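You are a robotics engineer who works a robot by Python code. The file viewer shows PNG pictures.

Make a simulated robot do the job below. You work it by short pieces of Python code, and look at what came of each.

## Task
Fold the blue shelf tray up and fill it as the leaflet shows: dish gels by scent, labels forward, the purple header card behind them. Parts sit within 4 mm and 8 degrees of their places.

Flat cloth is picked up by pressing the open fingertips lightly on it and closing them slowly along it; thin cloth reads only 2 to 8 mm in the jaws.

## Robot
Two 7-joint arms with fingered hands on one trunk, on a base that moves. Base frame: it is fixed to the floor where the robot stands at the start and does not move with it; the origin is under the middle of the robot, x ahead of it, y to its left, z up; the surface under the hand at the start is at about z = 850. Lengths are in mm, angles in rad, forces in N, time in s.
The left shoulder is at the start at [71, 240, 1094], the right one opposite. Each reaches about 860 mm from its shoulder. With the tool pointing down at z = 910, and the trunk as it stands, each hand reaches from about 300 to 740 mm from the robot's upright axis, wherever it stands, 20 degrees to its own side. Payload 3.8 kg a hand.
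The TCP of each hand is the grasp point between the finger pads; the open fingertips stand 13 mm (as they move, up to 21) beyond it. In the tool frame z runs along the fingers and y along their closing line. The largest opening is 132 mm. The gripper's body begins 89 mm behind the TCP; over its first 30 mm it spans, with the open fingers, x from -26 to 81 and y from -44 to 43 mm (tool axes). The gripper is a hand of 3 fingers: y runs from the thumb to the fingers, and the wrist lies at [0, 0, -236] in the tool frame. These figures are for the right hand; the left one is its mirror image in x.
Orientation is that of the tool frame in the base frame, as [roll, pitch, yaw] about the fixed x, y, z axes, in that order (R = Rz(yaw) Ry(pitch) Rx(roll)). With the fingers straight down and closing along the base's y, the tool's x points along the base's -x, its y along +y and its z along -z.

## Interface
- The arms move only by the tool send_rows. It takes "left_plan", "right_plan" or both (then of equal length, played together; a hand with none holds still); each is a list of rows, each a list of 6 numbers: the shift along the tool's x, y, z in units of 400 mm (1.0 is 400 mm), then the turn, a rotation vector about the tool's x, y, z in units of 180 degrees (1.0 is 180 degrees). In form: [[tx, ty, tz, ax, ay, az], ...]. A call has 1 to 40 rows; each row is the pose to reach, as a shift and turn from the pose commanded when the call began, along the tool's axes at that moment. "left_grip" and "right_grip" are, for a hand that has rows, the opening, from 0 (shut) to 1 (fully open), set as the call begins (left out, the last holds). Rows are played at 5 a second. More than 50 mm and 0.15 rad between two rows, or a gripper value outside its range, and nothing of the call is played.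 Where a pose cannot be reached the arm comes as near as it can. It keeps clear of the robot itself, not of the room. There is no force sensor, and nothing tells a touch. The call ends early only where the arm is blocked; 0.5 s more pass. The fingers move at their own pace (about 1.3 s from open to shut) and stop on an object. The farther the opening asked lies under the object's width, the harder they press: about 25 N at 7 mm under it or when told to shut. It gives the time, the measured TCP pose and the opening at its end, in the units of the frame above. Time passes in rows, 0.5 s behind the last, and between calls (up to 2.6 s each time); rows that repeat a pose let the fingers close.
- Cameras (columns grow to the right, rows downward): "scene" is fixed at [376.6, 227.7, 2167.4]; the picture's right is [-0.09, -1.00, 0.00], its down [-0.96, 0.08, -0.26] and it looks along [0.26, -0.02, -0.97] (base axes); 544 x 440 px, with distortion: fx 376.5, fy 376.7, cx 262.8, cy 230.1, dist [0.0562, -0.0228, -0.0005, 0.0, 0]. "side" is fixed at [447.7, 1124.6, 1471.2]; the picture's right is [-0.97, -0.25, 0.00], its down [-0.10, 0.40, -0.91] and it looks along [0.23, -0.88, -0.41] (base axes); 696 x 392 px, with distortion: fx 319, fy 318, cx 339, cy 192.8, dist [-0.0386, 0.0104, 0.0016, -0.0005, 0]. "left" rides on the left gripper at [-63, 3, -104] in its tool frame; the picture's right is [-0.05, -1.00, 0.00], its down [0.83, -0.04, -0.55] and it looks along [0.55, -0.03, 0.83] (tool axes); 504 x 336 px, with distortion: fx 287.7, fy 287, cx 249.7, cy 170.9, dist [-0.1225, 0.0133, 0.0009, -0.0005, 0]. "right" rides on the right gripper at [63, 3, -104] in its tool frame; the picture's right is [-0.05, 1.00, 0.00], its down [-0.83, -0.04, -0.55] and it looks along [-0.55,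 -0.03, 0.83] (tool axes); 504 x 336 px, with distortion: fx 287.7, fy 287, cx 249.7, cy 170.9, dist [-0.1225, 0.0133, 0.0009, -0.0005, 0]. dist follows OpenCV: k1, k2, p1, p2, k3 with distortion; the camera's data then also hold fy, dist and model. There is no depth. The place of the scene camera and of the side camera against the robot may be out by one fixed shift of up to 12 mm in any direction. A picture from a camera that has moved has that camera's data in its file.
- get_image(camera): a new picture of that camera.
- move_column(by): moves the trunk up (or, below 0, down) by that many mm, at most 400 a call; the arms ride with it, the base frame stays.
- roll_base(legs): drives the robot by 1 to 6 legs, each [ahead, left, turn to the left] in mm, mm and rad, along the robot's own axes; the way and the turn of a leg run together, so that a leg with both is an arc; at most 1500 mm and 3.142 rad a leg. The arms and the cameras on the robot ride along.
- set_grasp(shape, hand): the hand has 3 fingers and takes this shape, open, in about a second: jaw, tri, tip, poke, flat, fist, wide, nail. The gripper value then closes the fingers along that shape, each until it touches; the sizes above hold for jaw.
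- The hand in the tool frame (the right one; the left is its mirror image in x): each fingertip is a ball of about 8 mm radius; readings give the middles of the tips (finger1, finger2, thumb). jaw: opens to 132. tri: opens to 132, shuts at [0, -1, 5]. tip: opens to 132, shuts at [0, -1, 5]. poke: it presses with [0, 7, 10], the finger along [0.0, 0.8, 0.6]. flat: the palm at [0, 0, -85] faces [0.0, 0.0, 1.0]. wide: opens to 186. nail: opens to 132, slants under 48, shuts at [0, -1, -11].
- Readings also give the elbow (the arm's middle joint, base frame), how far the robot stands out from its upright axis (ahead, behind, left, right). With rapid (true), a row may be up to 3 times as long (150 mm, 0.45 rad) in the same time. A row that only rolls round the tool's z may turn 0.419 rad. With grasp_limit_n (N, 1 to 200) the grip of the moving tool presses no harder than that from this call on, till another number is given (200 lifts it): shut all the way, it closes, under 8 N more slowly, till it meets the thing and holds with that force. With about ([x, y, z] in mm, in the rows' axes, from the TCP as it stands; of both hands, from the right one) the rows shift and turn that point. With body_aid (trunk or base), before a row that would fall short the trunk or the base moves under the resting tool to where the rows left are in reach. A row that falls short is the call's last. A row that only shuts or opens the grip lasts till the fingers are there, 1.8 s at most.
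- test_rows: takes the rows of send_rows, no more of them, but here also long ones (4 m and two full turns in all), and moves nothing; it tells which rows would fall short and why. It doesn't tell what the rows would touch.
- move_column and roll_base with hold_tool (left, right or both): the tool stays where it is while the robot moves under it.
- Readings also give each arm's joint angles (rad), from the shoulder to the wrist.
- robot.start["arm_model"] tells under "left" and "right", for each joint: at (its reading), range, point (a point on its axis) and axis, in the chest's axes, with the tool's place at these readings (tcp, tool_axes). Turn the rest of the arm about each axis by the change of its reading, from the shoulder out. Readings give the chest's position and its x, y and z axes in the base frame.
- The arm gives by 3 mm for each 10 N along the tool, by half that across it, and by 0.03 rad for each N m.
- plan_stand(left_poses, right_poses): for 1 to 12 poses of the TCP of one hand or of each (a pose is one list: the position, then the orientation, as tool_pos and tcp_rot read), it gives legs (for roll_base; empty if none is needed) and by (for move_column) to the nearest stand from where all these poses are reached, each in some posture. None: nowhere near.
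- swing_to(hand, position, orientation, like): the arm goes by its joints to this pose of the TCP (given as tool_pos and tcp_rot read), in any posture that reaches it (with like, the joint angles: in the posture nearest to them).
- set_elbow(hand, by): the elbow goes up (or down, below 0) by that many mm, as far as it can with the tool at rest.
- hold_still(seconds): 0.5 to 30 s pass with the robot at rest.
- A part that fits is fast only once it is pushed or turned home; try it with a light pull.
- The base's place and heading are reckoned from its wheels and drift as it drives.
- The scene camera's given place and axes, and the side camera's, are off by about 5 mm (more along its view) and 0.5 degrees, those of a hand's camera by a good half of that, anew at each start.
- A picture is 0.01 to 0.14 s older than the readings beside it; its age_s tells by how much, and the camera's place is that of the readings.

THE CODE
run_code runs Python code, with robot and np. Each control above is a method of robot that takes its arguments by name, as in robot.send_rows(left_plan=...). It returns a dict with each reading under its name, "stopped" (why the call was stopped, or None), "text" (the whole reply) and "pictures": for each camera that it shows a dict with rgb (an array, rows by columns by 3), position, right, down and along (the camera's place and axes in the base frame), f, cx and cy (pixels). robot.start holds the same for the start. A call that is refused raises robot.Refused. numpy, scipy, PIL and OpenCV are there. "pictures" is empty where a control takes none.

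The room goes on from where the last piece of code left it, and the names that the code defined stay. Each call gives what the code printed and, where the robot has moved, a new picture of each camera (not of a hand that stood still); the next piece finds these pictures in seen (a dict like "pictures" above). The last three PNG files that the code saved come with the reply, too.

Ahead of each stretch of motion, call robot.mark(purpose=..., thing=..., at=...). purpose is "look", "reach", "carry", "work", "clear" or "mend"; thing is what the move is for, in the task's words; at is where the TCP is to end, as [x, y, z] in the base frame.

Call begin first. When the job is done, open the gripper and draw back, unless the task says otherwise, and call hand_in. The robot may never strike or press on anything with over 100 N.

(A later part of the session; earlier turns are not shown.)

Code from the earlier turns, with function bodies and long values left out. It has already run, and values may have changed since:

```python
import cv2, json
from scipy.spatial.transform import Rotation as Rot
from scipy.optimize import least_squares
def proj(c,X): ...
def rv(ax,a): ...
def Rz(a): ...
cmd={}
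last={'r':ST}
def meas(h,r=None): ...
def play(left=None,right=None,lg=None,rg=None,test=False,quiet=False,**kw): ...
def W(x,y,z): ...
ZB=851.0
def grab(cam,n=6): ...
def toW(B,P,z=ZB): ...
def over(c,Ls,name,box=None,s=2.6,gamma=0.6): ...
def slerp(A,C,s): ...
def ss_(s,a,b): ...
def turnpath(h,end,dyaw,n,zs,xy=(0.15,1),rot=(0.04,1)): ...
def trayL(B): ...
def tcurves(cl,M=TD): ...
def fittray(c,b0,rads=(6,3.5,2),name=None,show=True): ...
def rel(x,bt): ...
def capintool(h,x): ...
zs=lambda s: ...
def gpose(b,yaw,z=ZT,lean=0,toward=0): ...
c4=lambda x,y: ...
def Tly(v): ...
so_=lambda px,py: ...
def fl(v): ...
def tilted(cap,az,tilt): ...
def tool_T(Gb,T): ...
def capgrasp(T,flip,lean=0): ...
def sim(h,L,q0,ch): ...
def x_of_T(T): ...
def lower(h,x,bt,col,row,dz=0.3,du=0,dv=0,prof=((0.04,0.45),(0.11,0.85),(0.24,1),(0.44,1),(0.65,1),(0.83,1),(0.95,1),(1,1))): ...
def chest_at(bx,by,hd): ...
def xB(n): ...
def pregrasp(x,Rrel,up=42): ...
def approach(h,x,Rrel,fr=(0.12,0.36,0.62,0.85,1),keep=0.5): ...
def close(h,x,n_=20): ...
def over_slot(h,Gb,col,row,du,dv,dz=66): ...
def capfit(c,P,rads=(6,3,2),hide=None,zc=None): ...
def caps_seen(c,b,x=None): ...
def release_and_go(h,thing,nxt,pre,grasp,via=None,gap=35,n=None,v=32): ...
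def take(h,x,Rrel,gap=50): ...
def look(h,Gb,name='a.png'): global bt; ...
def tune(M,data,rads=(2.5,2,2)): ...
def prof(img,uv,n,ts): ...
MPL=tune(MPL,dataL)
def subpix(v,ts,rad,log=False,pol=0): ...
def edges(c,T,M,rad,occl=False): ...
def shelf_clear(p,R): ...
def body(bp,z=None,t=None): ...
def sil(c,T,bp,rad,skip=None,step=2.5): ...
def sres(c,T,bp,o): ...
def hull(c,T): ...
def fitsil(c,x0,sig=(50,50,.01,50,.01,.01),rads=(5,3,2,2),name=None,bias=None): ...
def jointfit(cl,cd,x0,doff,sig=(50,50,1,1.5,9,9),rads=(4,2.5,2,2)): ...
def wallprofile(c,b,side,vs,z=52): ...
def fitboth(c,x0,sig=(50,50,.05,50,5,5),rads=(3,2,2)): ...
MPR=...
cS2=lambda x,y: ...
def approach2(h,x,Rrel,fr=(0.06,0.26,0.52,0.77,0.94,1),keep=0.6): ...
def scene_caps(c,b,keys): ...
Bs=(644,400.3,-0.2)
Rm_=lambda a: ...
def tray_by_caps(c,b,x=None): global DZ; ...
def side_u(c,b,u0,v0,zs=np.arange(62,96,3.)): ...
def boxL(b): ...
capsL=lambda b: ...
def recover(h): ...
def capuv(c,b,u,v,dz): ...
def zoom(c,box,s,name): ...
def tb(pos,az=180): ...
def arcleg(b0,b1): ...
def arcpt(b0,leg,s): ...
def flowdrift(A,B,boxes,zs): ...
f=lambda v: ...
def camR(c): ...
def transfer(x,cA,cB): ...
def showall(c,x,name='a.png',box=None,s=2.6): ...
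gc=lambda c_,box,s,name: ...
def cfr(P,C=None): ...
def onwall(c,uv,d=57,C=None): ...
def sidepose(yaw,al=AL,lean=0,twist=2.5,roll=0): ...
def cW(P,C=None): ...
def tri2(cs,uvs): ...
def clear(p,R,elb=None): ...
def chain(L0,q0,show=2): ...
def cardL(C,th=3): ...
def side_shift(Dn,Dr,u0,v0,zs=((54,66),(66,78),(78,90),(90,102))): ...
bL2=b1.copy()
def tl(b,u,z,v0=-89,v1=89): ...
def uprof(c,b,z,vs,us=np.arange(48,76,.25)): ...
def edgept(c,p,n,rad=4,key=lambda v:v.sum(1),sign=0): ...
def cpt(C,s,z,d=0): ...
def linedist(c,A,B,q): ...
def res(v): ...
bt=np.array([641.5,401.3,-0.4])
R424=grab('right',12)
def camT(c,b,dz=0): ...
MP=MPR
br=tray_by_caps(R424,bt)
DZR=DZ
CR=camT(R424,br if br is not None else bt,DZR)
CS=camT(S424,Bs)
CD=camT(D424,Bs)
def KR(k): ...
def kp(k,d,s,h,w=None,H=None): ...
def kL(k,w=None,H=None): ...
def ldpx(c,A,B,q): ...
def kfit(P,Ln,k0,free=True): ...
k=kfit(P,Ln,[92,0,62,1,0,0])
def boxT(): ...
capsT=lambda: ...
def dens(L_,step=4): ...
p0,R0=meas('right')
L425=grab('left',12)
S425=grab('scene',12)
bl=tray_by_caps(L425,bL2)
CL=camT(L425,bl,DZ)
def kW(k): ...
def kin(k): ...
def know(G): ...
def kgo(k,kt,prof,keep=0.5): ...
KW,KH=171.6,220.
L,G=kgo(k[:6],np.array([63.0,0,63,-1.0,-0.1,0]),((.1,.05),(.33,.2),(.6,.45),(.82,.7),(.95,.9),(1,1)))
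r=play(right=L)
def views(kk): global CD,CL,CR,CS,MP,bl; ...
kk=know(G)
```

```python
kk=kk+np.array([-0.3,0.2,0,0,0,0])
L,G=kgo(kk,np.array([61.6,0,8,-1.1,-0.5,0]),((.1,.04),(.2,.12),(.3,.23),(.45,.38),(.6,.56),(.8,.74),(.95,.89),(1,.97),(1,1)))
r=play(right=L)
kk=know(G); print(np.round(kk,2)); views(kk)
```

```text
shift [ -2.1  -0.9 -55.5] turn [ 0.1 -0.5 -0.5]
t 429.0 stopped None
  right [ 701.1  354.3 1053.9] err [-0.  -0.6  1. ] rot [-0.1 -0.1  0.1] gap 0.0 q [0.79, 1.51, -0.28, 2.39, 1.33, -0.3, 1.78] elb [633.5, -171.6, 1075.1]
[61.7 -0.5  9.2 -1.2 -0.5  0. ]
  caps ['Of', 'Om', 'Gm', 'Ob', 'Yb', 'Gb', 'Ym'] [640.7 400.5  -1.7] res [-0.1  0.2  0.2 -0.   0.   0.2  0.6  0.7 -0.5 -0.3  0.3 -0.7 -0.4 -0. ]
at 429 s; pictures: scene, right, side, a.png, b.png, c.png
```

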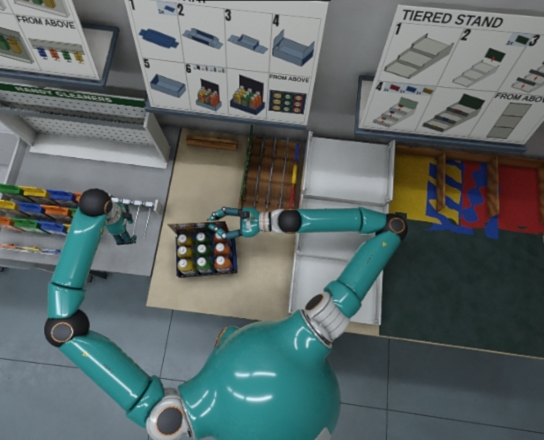

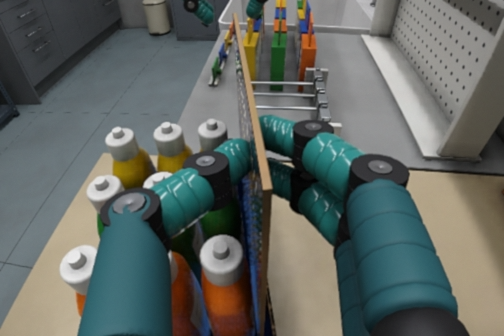

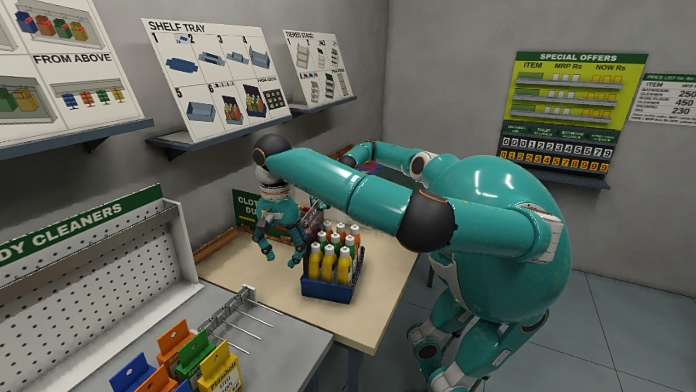

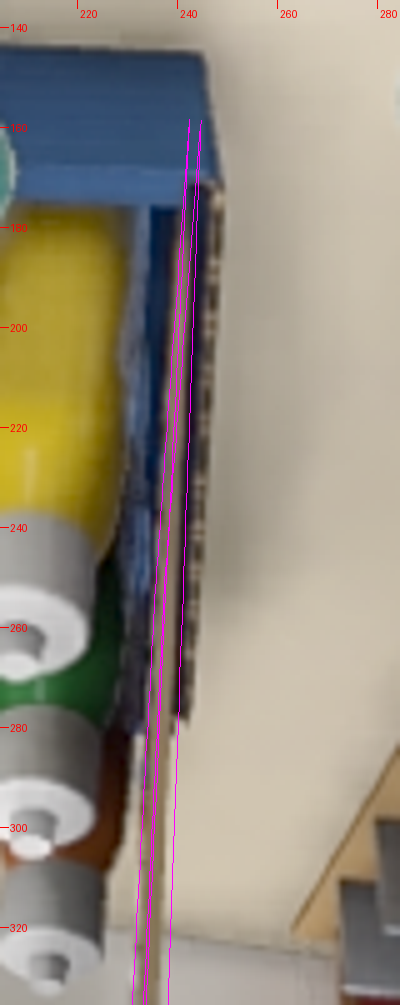

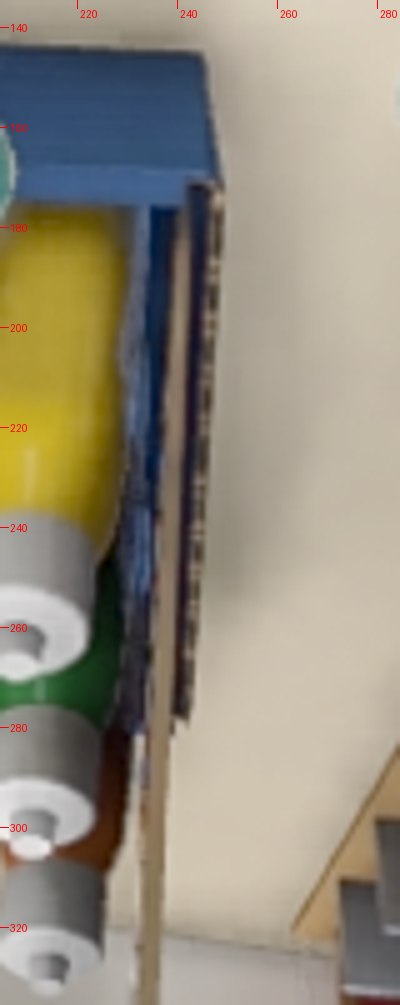

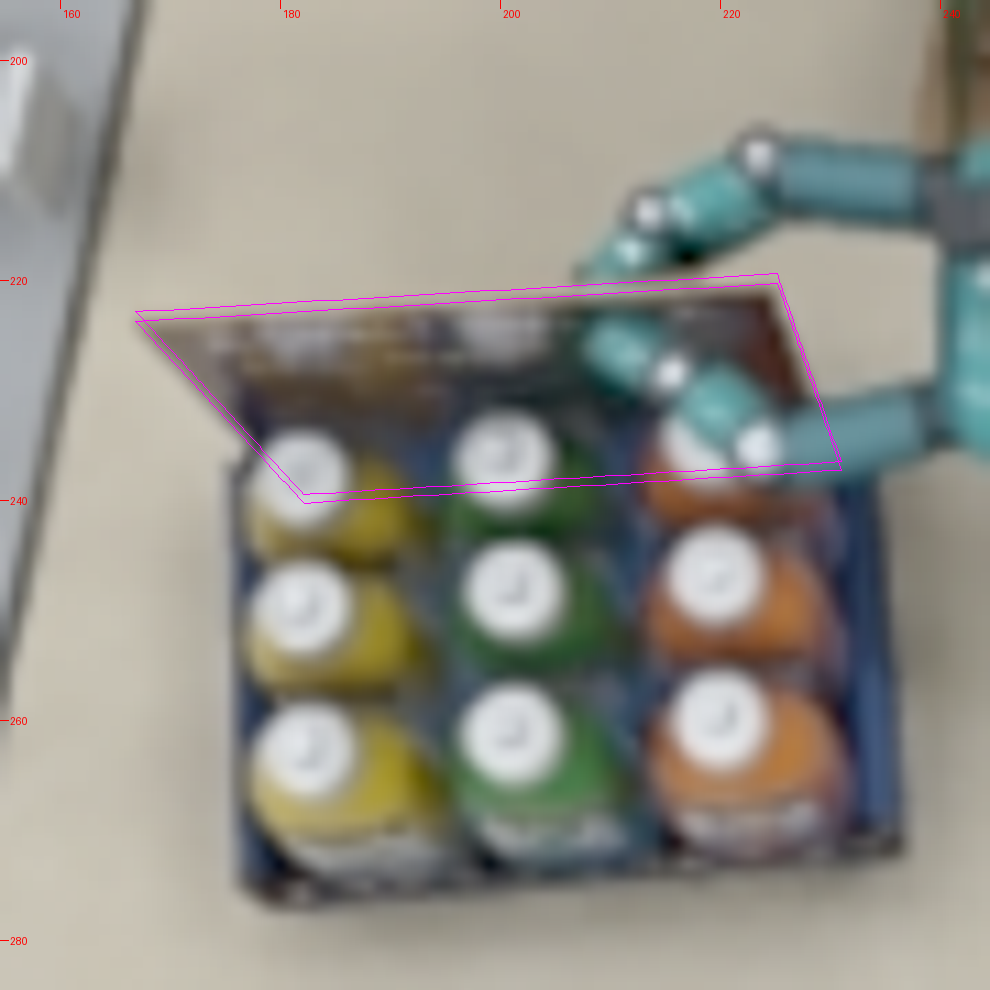

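```python
def leftedge(CL,v=85.4,zs=np.arange(48,172,8.)):
    img=CL['rgb'].astype('f4'); us=np.arange(52,68,.05); out=[]
    for z in zs:
        acc=[]
        for dz in np.arange(-3,3.1,1):
            uv=proj(CL,np.c_[us,np.full(len(us),v),np.full(len(us),z+dz)]).astype('f4'); acc.append(cv2.remap(img,uv[:,0][None],uv[:,1][None],cv2.INTER_CUBIC)[0])
        a=np.mean(acc,0); kx=(a[:,0]-a[:,2])/(a.sum(1)+40); kx=np.convolve(kx,np.ones(45)/45,'same'); kx[:25]=kx[-25:]=-1
        out.append((z,us[kx.argmax()]))
    out=np.array(out); s=least_squares(lambda q:q[0]+q[1]*out[:,0]-out[:,1],[61,0],loss='soft_l1',f_scale=.2)
    print('left edge',np.round(out[:,1],1).tolist(),'-> foot %.1f lean %.2f'%(s.x[0],np.degrees(s.x[1]))); return s.x
le=leftedge(CL)
def band(c,row,c0,c1):
    a=c['rgb'].astype('f4')[row-1:row+2,c0:c1].mean(0); xs=np.arange(c0,c1-1,.05); a=np.stack([np.interp(xs,np.arange(c0,c1),a[:,i]) for i in range(3)],1)
    kx=(a[:,0]-a[:,2]); m=kx>kx.max()*0.6; return round(float(xs[m].mean()),2)
for nm,c_ in (('424',R424),('now',CR)): print(nm,[band(c_,r_,*cc) for r_,cc in ((16,(228,244)),(30,(232,246)),(70,(240,254)),(125,(249,264)),(182,(256,274)))])
over(CR,kL(kk,KW,KH),'a.png',(190,0,310,336),3.2,0.7); over(CR,[],'b.png',(190,200,310,336),7,0.6)
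```

```text
left edge [66.7, 61.4, 61.2, 61.3, 61.7, 61.4, 61.0, 61.4, 61.4, 61.3, 61.4, 61.0, 60.9, 60.7, 60.7, 62.1] -> foot 62.0 lean -0.36
424 [236.25, 238.63, 245.73, 255.08, 265.13]
now [234.95, 236.16, 248.45, 255.28, 265.78]
at 429 s; pictures: a.png, b.png
```

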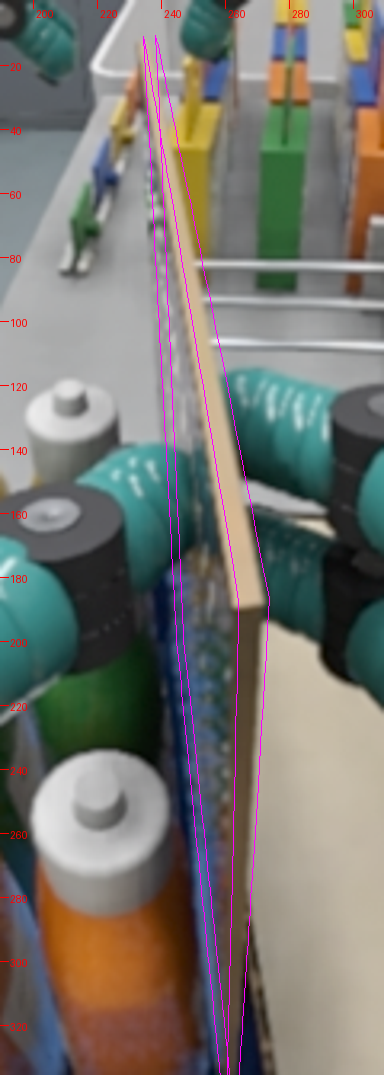

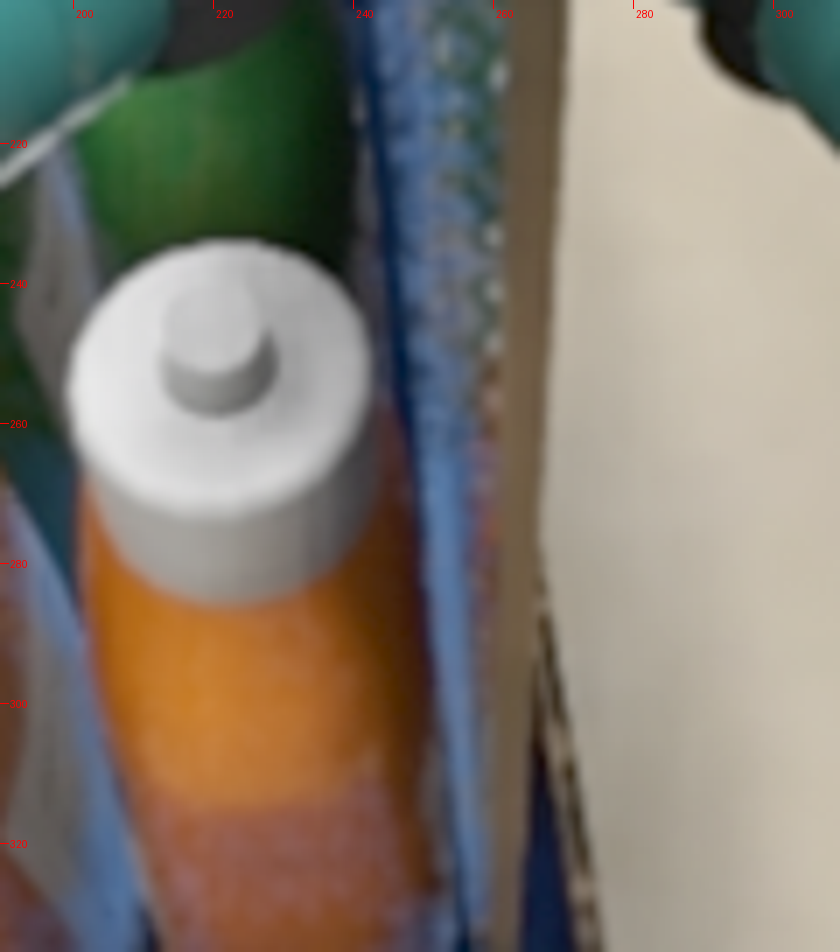

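```python
kk=np.array([61.0,-0.3,9.2,-0.7,-0.4,0.0]); CRa=CR
L,G=kgo(kk,np.array([61.1,0,-0.4,-0.9,-1.15,0]),((.25,.2),(.6,.5),(.9,.78),(1,.94),(1,1)))
r=play(right=L)
kk=know(G); print(np.round(kk,2)); views(kk); le=leftedge(CL,zs=np.arange(56,166,8.))
a=cv2.cvtColor(np.clip(CRa['rgb'],0,255).astype('u1'),cv2.COLOR_RGB2GRAY); b=cv2.cvtColor(np.clip(CR['rgb'],0,255).astype('u1'),cv2.COLOR_RGB2GRAY)
pp_=np.float32([[[266,189]],[[205,161]],[[312,128]]]); print(cv2.calcOpticalFlowPyrLK(a,b,pp_,None,winSize=(9,9),maxLevel=1)[0].reshape(-1,2)-pp_.reshape(-1,2))
over(CR,[],'b.png',(190,0,310,336),3.2,0.7)
```

```text
shift [-2.6  0.1 -9.1] turn [-0.  -0.8 -0.2]
t 430.2 stopped None
  right [ 697.2  355.1 1046.6] err [-1.3  0.2  2.8] rot [ 0.2 -0.1 -0.1] gap 0.0 q [0.76, 1.47, -0.26, 2.41, 1.23, -0.33, 1.83] elb [632.0, -171.5, 1060.3]
[60.2  1.4  2.1 -1.1 -1.2  0.3]
  caps ['Of', 'Om', 'Gm', 'Ob', 'Yb', 'Gb', 'Ym'] [640.5 400.4  -1.7] res [-0.1 -0.3  0.3 -0.2  0.   0.2  0.5  1.2 -0.7 -0.2  0.4 -0.5 -0.4 -0.1]
left edge [60.3, 60.1, 60.2, 60.3, 59.5, 59.3, 59.4, 59.4, 59.4, 59.3, 59.4, 59.4, 59.7, 57.9] -> foot 61.0 lean -0.72
[[ 0.9 -1.7]
 [ 0.1  0. ]
 [ 0.2 -0.2]]
at 430 s; pictures: scene, right, side, a.png, c.png, b.png
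```

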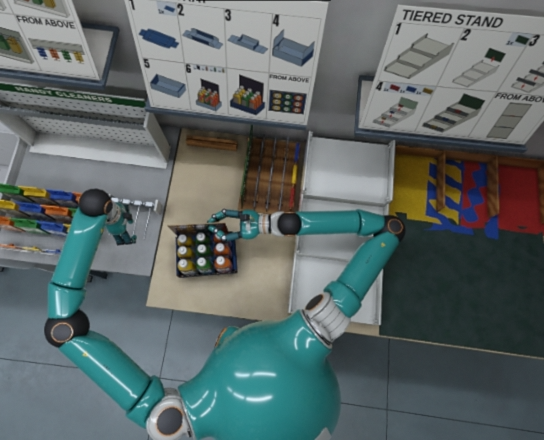

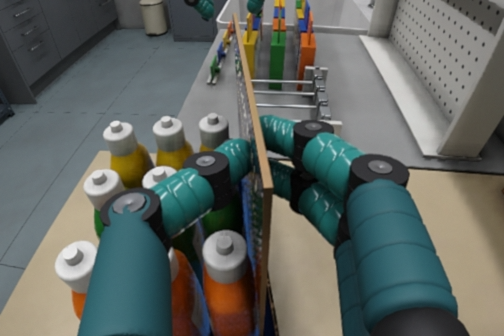

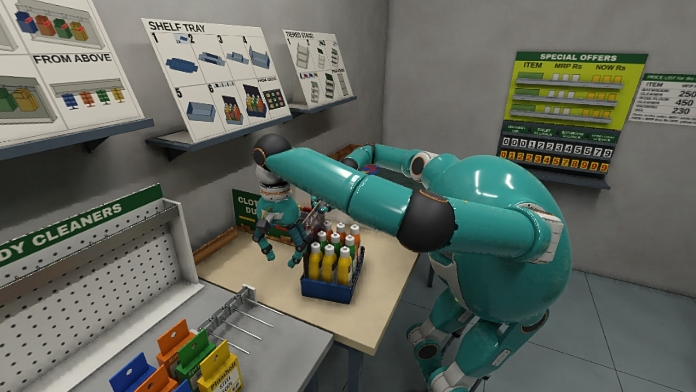

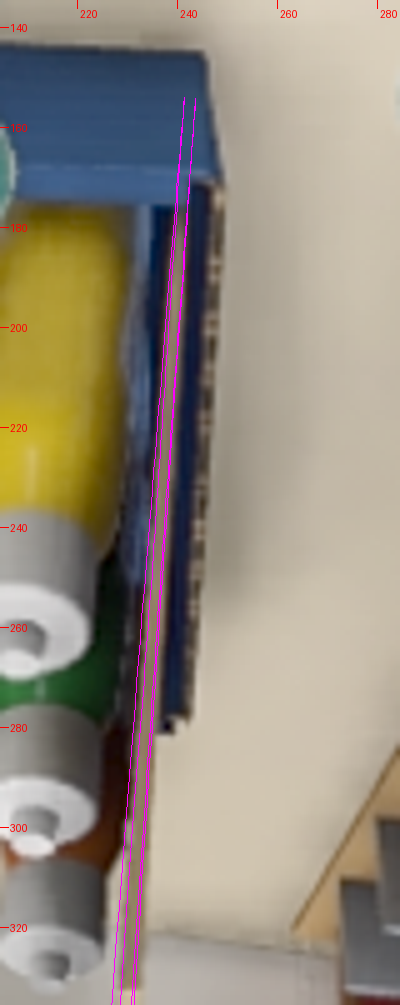

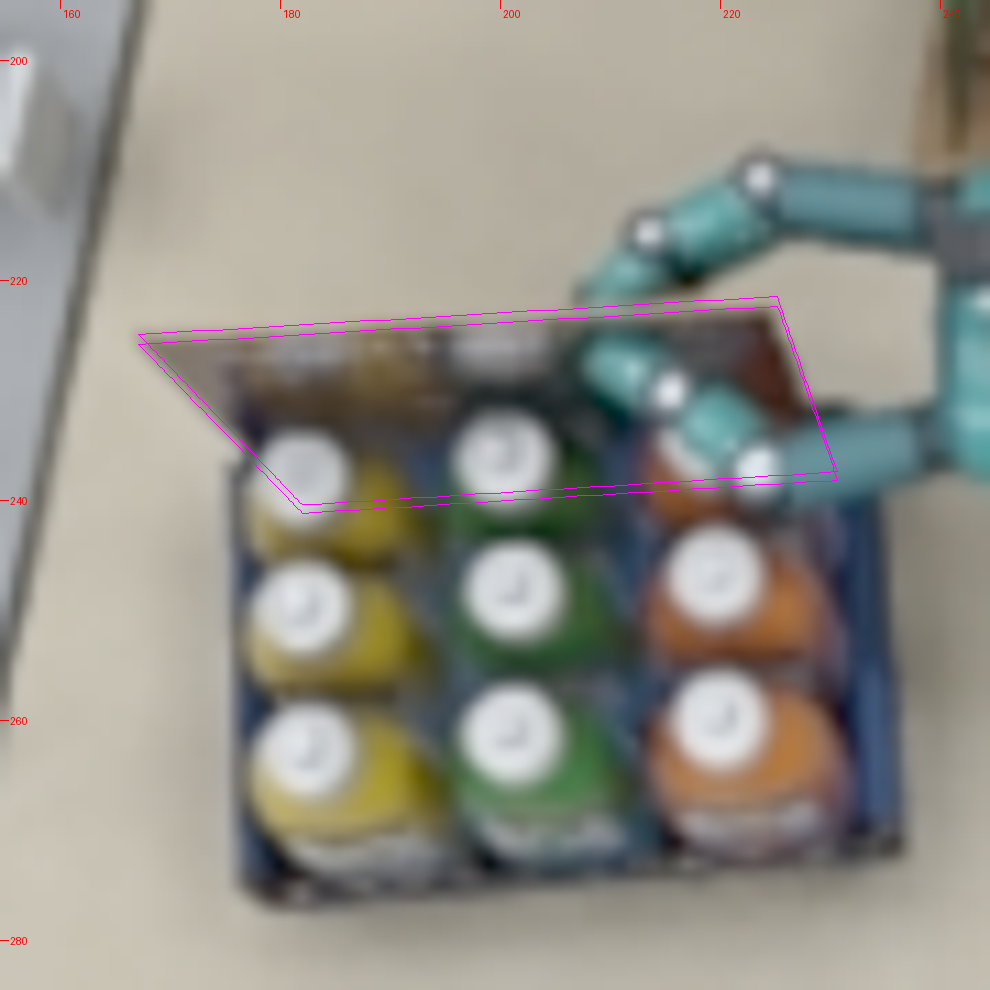

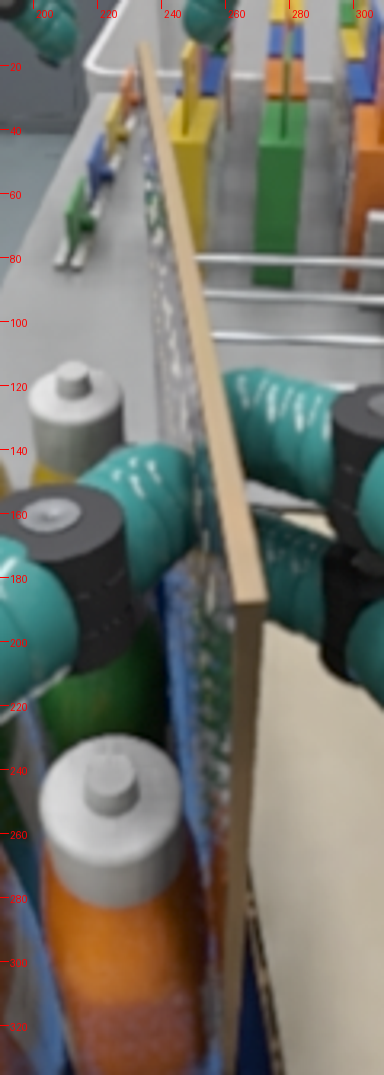

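```python
p,R=cmd['right']
robot.mark(purpose='clear',thing='purple header card',at=(p+W(0,-75,25)).tolist())
r=play(right=[(p+W(0,0,1.5),R)]*2,rg=16/132)
views(kk); le=leftedge(CL,zs=np.arange(56,160,8.)); over(CR,[],'b.png',(170,0,330,336),3.2,0.7)
```

```text
t 431.1 stopped None
  right [ 698.9  354.8 1047.3] err [ 0.4 -0.1  2. ] rot [-0.1  0.   0. ] gap 12.9 q [0.75, 1.48, -0.26, 2.41, 1.24, -0.33, 1.82] elb [635.8, -170.2, 1059.6]
  caps ['Of', 'Om', 'Gm', 'Ob', 'Yb', 'Gb', 'Ym'] [640.4 400.3  -1.8] res [-0.1  0.2  0.2 -0.3  0.1  0.3  0.2  0.7 -0.5 -0.3  0.5 -0.5 -0.3 -0.1]
left edge [62.4, 62.8, 62.9, 63.8, 65.2, 65.2, 65.4, 66.4, 65.2, 65.7, 65.7, 65.4, 65.0] -> foot 60.8 lean 2.12
at 431 s; pictures: scene, right, side, a.png, c.png, b.png
```

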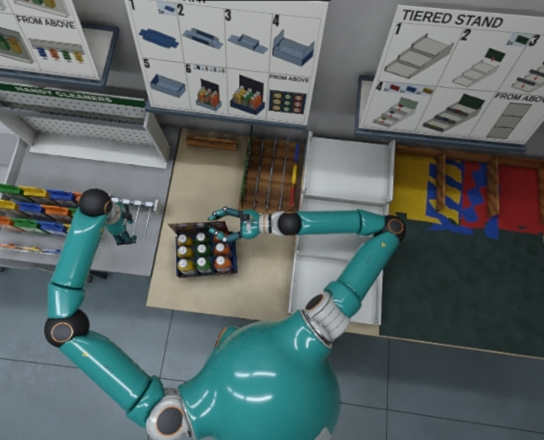

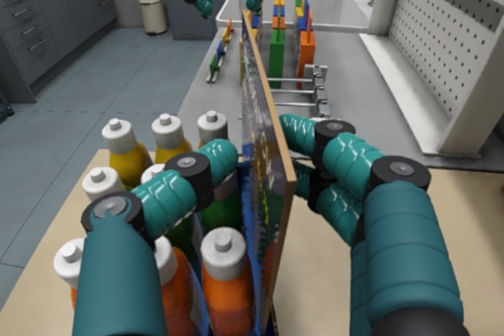

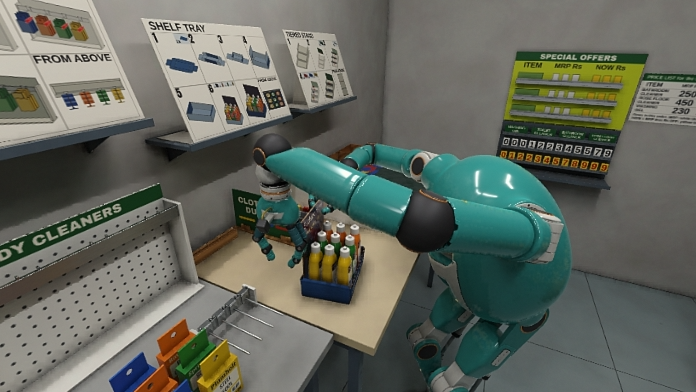

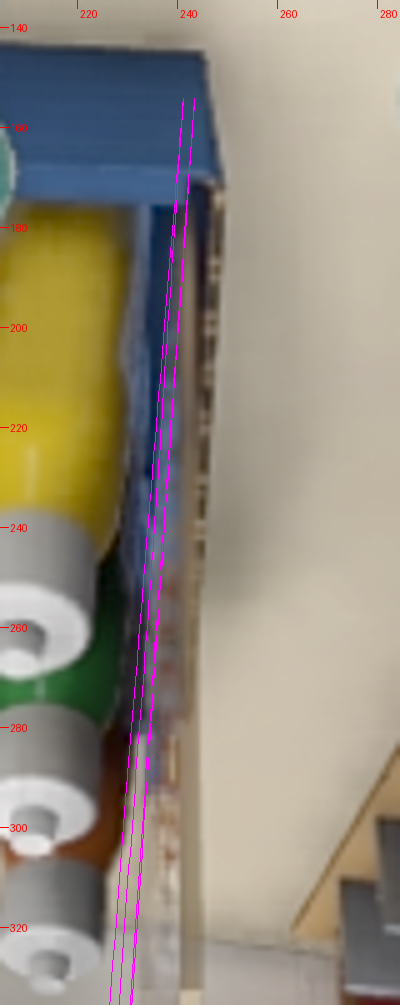

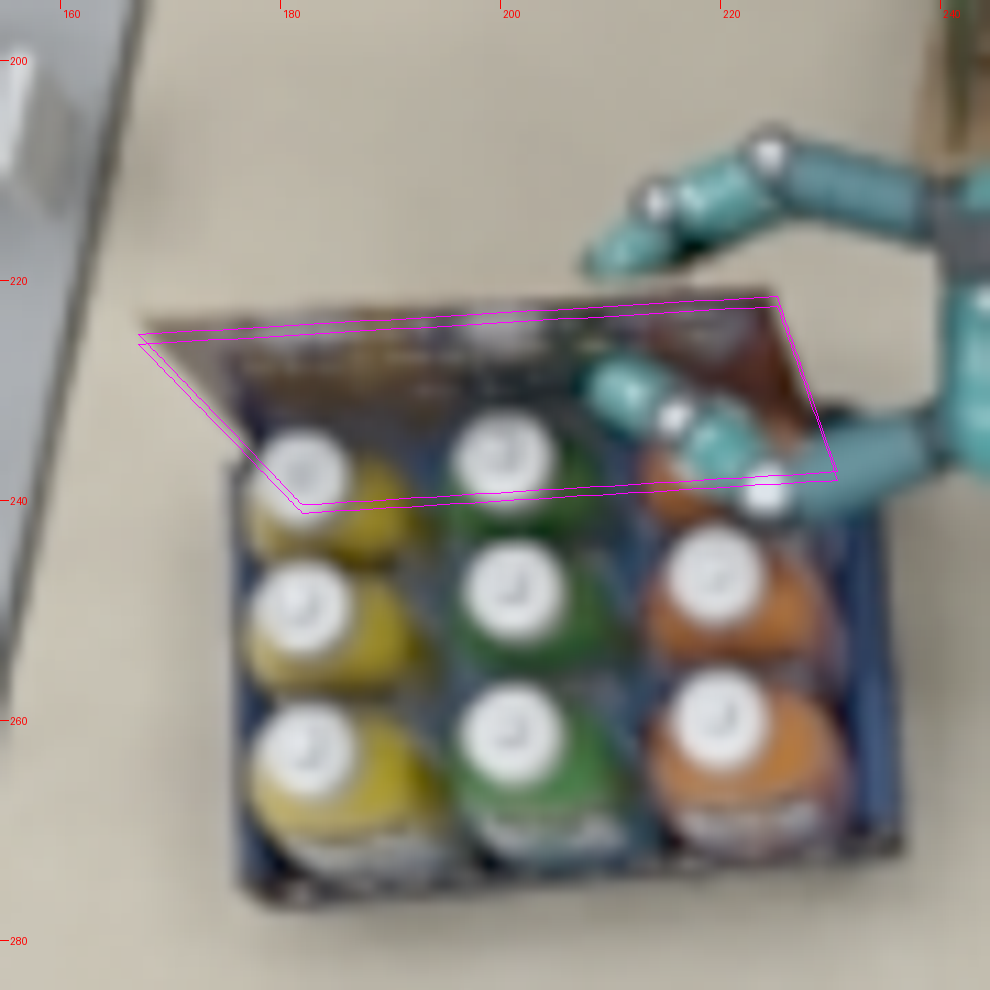

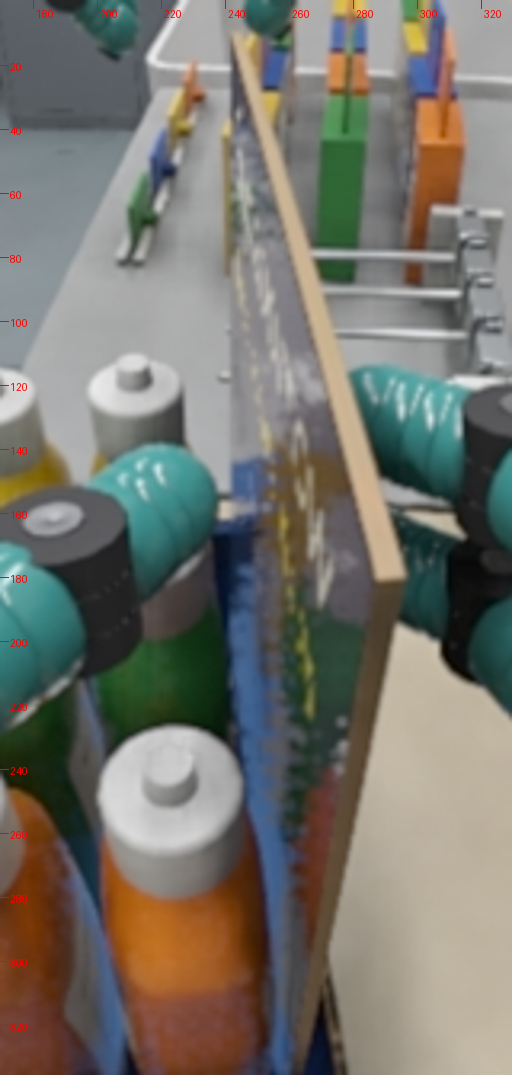

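```python
MP=MPR; r_=grab('right',16); br=tray_by_caps(r_,br); DZR=DZ; CR=camT(r_,br,DZR); print(np.round(CR['position'],1),np.round(CL['position'],1))
over(CR,capsT()+[np.array([[u_,v_,z_] for v_ in (-89,89)]) for u_,z_ in ((67.2,52),(70.5,52))],'a.png',(190,200,310,336),7,0.6); over(CR,[],'b.png',(225,130,305,336),5,0.6); over(CL,[],'c.png',(220,160,260,336),6,0.6)
```

```text
caps ['Of', 'Gf', 'Yf', 'Ob', 'Yb', 'Ym'] [643.7 402.3   1.8] res [ 0.8 -0.4  0.4 -0.1 -0.7  0.   0.4 -0.  -0.4  0.1 -0.5  0.5]
[  44.  -140.2  281.7] [ 59.6 267.1 309.6]
at 431 s; pictures: a.png, b.png, c.png
```

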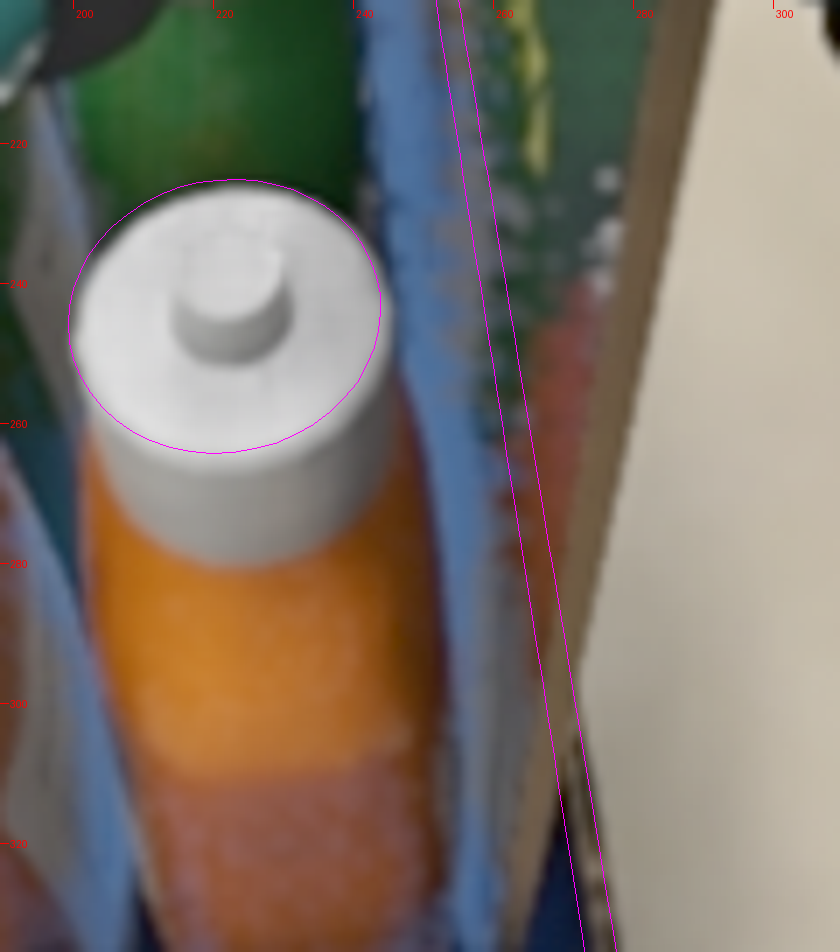

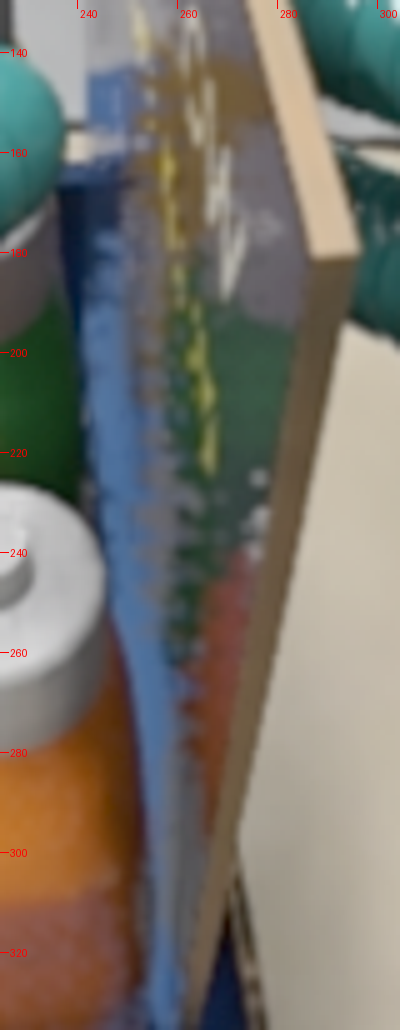

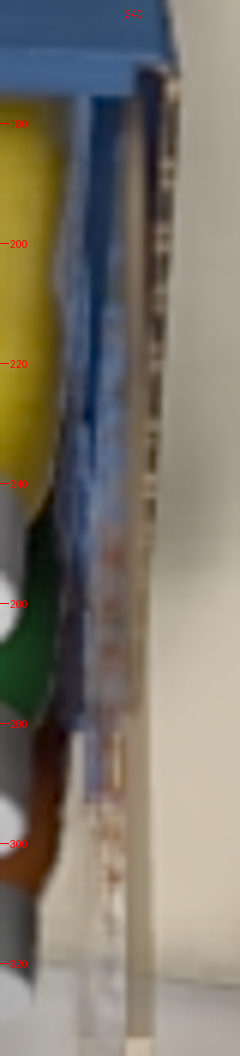

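```python
CR2=dict(CR); CR2['position']=CR['position']+W(-0.9,0,0)
P=[(CR2,(-1,-1,1),(286.4,181),2),(CR2,(1,-1,1),(296.3,180.5),2),(CR2,(0,1,1),(243.3,9),2.5),(CL,(0,1,1),(243.1,332.5),1.2)]
Ln=[(CR2,(-1,-1,0),(-1,-1,1),(261,333),.6),(CR2,(1,-1,0),(1,-1,1),(264.6,333),.6),(CR2,(1,-1,0),(1,-1,1),(278.2,260),.7),(CR2,(-1,-1,0),(-1,-1,1),(277.3,243),.8),
    (CR2,(-1,-1,0),(-1,1,0),(242.3,205),.8),(CR2,(-1,-1,0),(-1,1,0),(254.6,333),1.0),(CR2,(-1,1,0),(-1,1,1),(242.2,150),.8),
    (CL,(0,1,0),(0,1,1),(242.4,182),.4),(CL,(0,1,0),(0,1,1),(242.4,200),.4),(CL,(0,1,0),(0,1,1),(243.1,300),.4),(CL,(-1,-1,0),(-1,-1,1),(233.2,300),.8),(CL,(-1,-1,0),(-1,-1,1),(233.2,325),.8)]
def kfit2(P,Ln,k0):
    def f(v):
        k=np.r_[v[:2],0.8,v[2:4],0]; o=[(v[4]-220)/1.5]
        for c_,key,uv,sg in P: o+=list((proj(c_,kp(k,*key,KW,v[4]))-uv)/sg)
        for c_,ka,kb,uv,sg in Ln: o.append(ldpx(c_,kp(k,*ka,KW,v[4]),kp(k,*kb,KW,v[4]),np.array(uv,float))/sg)
        return np.array(o)
    s=least_squares(f,[k0[0],k0[1],k0[3],k0[4],220],loss='soft_l1'); sd=np.sqrt(np.diag(np.linalg.inv(s.jac.T@s.jac)))
    print('u,v,yaw,lean,H',np.round(s.x,2).tolist(),'sd',np.round(sd,2).tolist()); print(np.round(s.fun,1)); return np.r_[s.x[:2],0.8,s.x[2:4],0]
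kk=kfit2(P,Ln,[60,0,0,-1,2,0]); print('corners',kp(kk,0,1,0),kp(kk,0,-1,0))
over(CR2,kL(kk,KW,KH),'a.png',(225,0,305,336),3.2,0.6); over(CL,kL(kk,KW,KH),'b.png',(220,160,260,336),6,0.6)
```

```text
u,v,yaw,lean,H [59.35, -0.12, -1.51, 1.17, 220.21] sd [0.35, 0.61, 0.12, 0.12, 0.55]
[ 0.1  0.4 -0.1  0.1 -0.1  0.8  0.2  0.1 -0.3  0.5  0.2 -2.9  0.7 -1.2 -1.  -0.8 -0.3 -0.1 -0.4 -0.6 -1.4]
corners [61.6 85.8  0.8] [ 57.1 -86.1   0.8]
at 431 s; pictures: a.png, b.png
```

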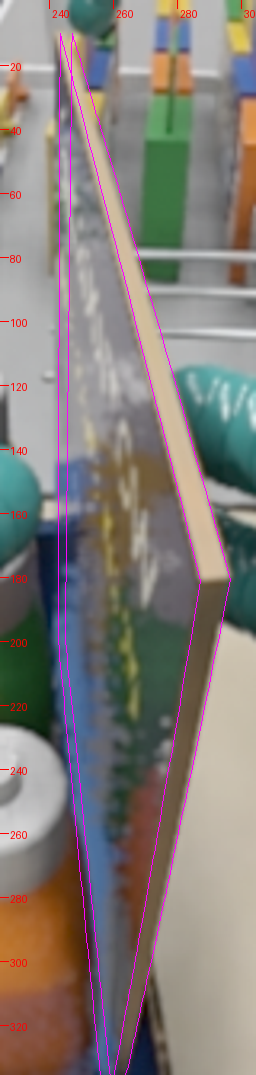

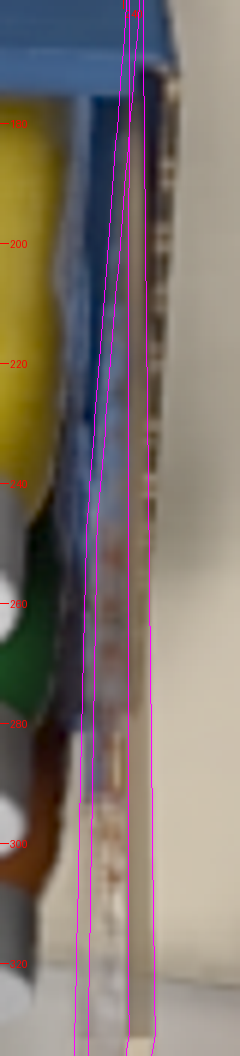

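```python
p,R=cmd['right']
robot.mark(purpose='mend',thing='purple header card',at=np.round(p+W(-2,0,0),1).tolist())
r=play(right=[(p+W(0.5,0,0),R)]*2,rg=0,grasp_limit_n=15)
zc0=meas('right')[0][2]
R1=Rz(0.8)@rv([0,1,0],np.radians(-1.3))@R
L=[(p+W(0.5,0,2.5),R),(p+W(0.3,0,4.5),slerp(R,R1,.4)),(p+W(-0.5,0,5),slerp(R,R1,.85)),(p+W(-1,0,5),R1)]
r=play(right=L); print(meas('right')[0][2]-zc0)
views(kk); le=leftedge(CL,zs=np.arange(56,160,8.))
MP=MPR; r_=grab('right',16); br=tray_by_caps(r_,br); DZR=DZ; CR=camT(r_,br,DZR)
over(CR,[np.array([[u_,v_,z_] for v_ in (-89,89)]) for u_,z_ in ((67.2,52),(70.5,52))],'a.png',(215,0,295,336),3.2,0.6); over(CR,[],'b.png',(215,170,295,336),6,0.6); over(CL,[],'c.png',(220,160,260,336),6,0.6)
```

```text
t 432.5 stopped None
  right [ 698.9  354.9 1047.6] err [-0.1 -0.   2.3] rot [ 0.  -0.  -0.1] gap 0.1 q [0.75, 1.48, -0.26, 2.41, 1.24, -0.33, 1.82] elb [635.8, -170.2, 1059.6]
t 433.6 stopped None
  right [ 696.9  355.5 1049.2] err [-0.6  0.6 -1.1] rot [-0.2  0.  -0.1] gap 0.1 q [0.78, 1.49, -0.27, 2.4, 1.27, -0.32, 1.79] elb [633.2, -167.7, 1066.9]
1.6000000000001364
  caps ['Of', 'Om', 'Gm', 'Ob', 'Yb', 'Gb', 'Ym'] [640.4 400.2  -1.9] res [-0.1  0.   0.1 -0.2  0.1  0.1  0.3  1.  -0.5 -0.2  0.4 -0.7 -0.3 -0.1]
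left edge [59.3, 59.2, 59.1, 58.8, 58.7, 58.7, 58.7, 58.6, 58.6, 58.1, 58.2, 58.0, 57.7] -> foot 60.2 lean -0.85
  caps ['Of', 'Gf', 'Yf', 'Gm', 'Yb', 'Ym'] [644.1 402.9   2.1] res [ 0.6 -0.5  0.5 -0.2 -0.8  0.3  0.1  0.3  0.1 -0.3 -0.5  0.5]
at 434 s; pictures: scene, right, side, a.png, b.png, c.png
```

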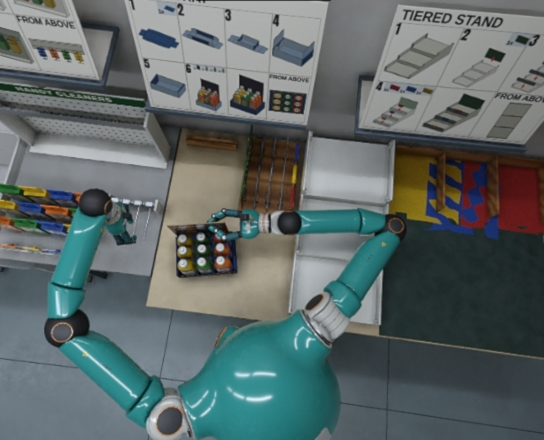

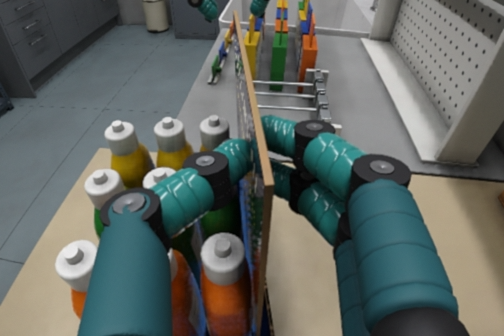

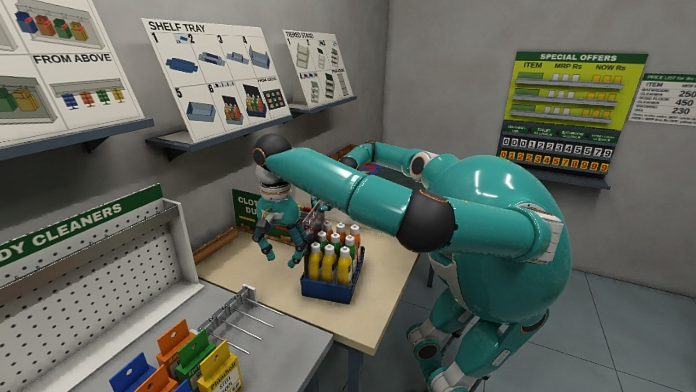

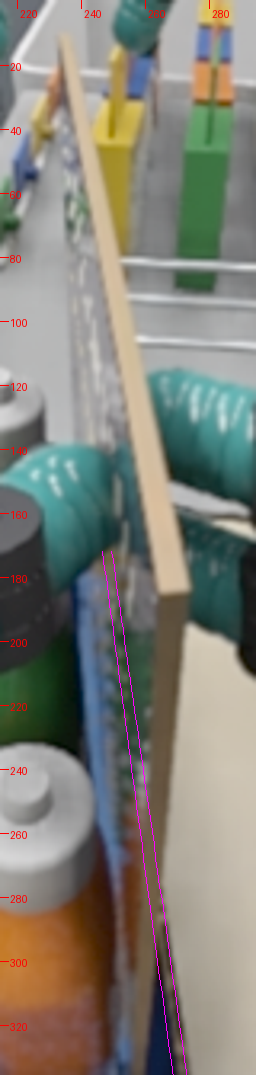

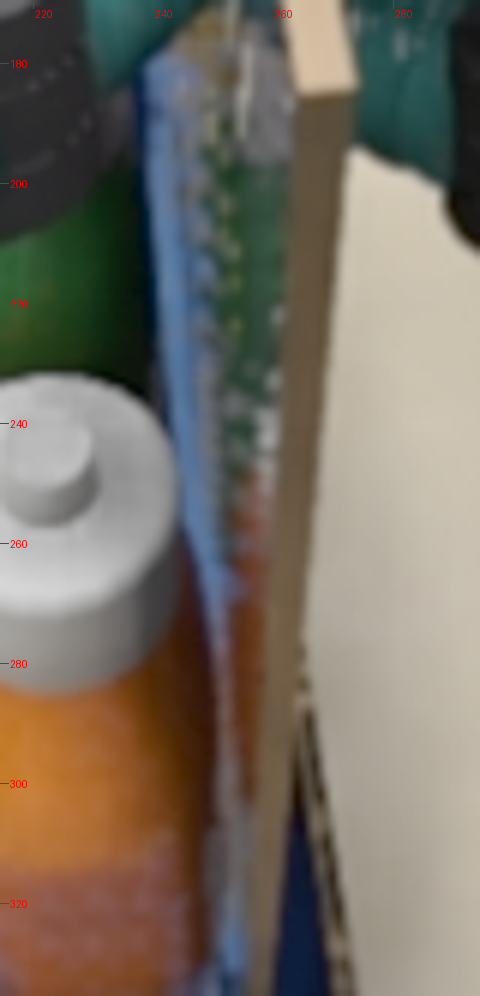

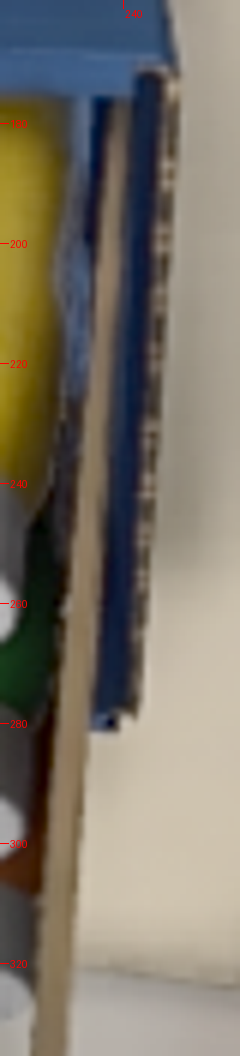

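```python
CR2=dict(CR); CR2['position']=CR['position']+W(-0.7,0,0)
P=[(CR2,(-1,-1,1),(264.0,184.8),2),(CR2,(1,-1,1),(274.0,184.5),2),(CR2,(0,1,1),(234.8,10),2.5)]
Ln=[(CR2,(-1,-1,0),(-1,-1,1),(256,333),.6),(CR2,(1,-1,0),(1,-1,1),(259.9,333),.6),(CR2,(1,-1,0),(1,-1,1),(266,260),.7),(CR2,(-1,-1,0),(-1,-1,1),(260.5,243),.8),
    (CR2,(-1,-1,0),(-1,1,0),(239.5,205),.8),(CR2,(-1,-1,0),(-1,1,0),(238.6,185),.8),(CR2,(-1,-1,0),(-1,1,0),(251.3,328),1.2),
    (CL,(0,1,0),(0,1,1),(239.6,182),.4),(CL,(0,1,0),(0,1,1),(236.6,220),.4),(CL,(0,1,0),(0,1,1),(232.2,280),.4),(CL,(0,1,0),(0,1,1),(228.5,330),.4)]
kk=kfit2(P,Ln,[60,0,0,-1,-1,0]); print('corners',kp(kk,0,1,0),kp(kk,0,-1,0))
print(capuv(r_,br,38,-58.5,DZR))
over(CR2,kL(kk,KW,KH),'a.png',(215,170,295,336),6,0.6); over(CL,kL(kk,KW,KH),'b.png',(220,160,260,336),6,0.6)
```

```text
u,v,yaw,lean,H [60.06, 3.66, -0.76, -1.15, 221.4] sd [0.48, 1.95, 0.15, 0.14, 2.12]
[ 0.9  0.3  0.1 -0.2 -0.1  0.9  1.5  1.4  1.8 -0.5 -0.7 -2.1 -1.  -0.7  0.   0.2 -0.3 -0.4]
corners [61.2 89.6  0.8] [ 58.9 -82.3   0.8]
(array([ 38.3, -58.7]), 17, np.float64(0.04))
at 434 s; pictures: a.png, b.png
```

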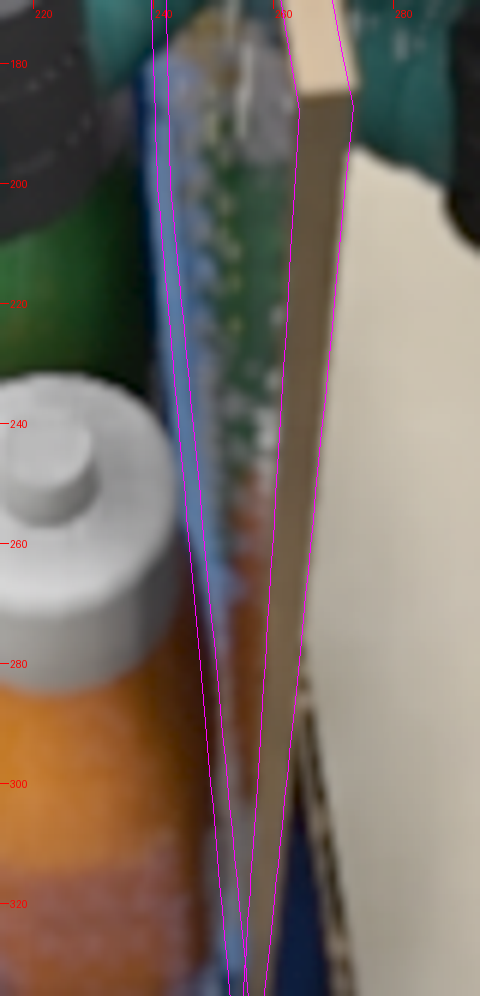

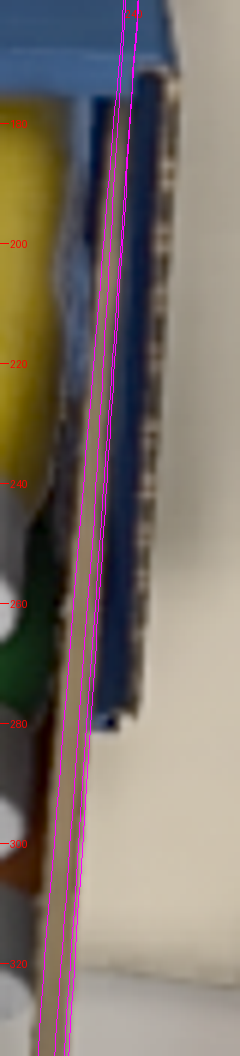

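```python
p,R=cmd['right']
R1=Rz(0.45)@rv([0,1,0],np.radians(-1.4))@R; d=W(-1.3,0,1.5)
L=[(p+W(0,0,1.2),slerp(R,R1,.3)),(p+W(-0.6,0,1.5),slerp(R,R1,.75)),(p+d,R1)]
r=play(right=L); print(meas('right')[0][2]-zc0)
views(kk); le=leftedge(CL,zs=np.arange(56,160,8.))
MP=MPR; r_=grab('right',16); br=tray_by_caps(r_,br); DZR=DZ; CR=camT(r_,br,DZR)
over(CR,[np.array([[u_,v_,z_] for v_ in (-89,89)]) for u_,z_ in ((67.2,52),(70.5,52))],'a.png',(215,0,295,336),3.2,0.6); over(CR,[],'b.png',(215,170,295,336),6,0.6); over(CL,[],'c.png',(220,160,260,336),6,0.6)
```

```text
t 434.6 stopped None
  right [ 696.  355. 1051.] err [-0.2  0.1 -0.8] rot [-0.1 -0.1 -0.1] gap 0.1 q [0.78, 1.51, -0.28, 2.4, 1.28, -0.3, 1.76] elb [634.1, -173.3, 1071.2]
3.400000000000091
  caps ['Of', 'Om', 'Gm', 'Ob', 'Yb', 'Gb', 'Ym'] [640.3 400.1  -2. ] res [-0.1  0.   0.3 -0.3  0.2  0.1  0.2  0.9 -0.7 -0.3  0.4 -0.3 -0.3 -0.1]
left edge [60.5, 60.6, 60.5, 60.4, 60.1, 60.0, 59.8, 59.5, 59.4, 59.0, 58.5, 58.6, 58.7] -> foot 62.3 lean -1.40
  caps ['Of', 'Gf', 'Yf', 'Gm', 'Ob', 'Yb', 'Ym'] [643.4 403.5   2.7] res [ 0.4 -0.5  0.3 -0.1 -0.6  0.1  0.   0.4  0.3 -0.2 -0.1 -0.5 -0.5  0.7]
at 435 s; pictures: scene, right, side, a.png, b.png, c.png
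```

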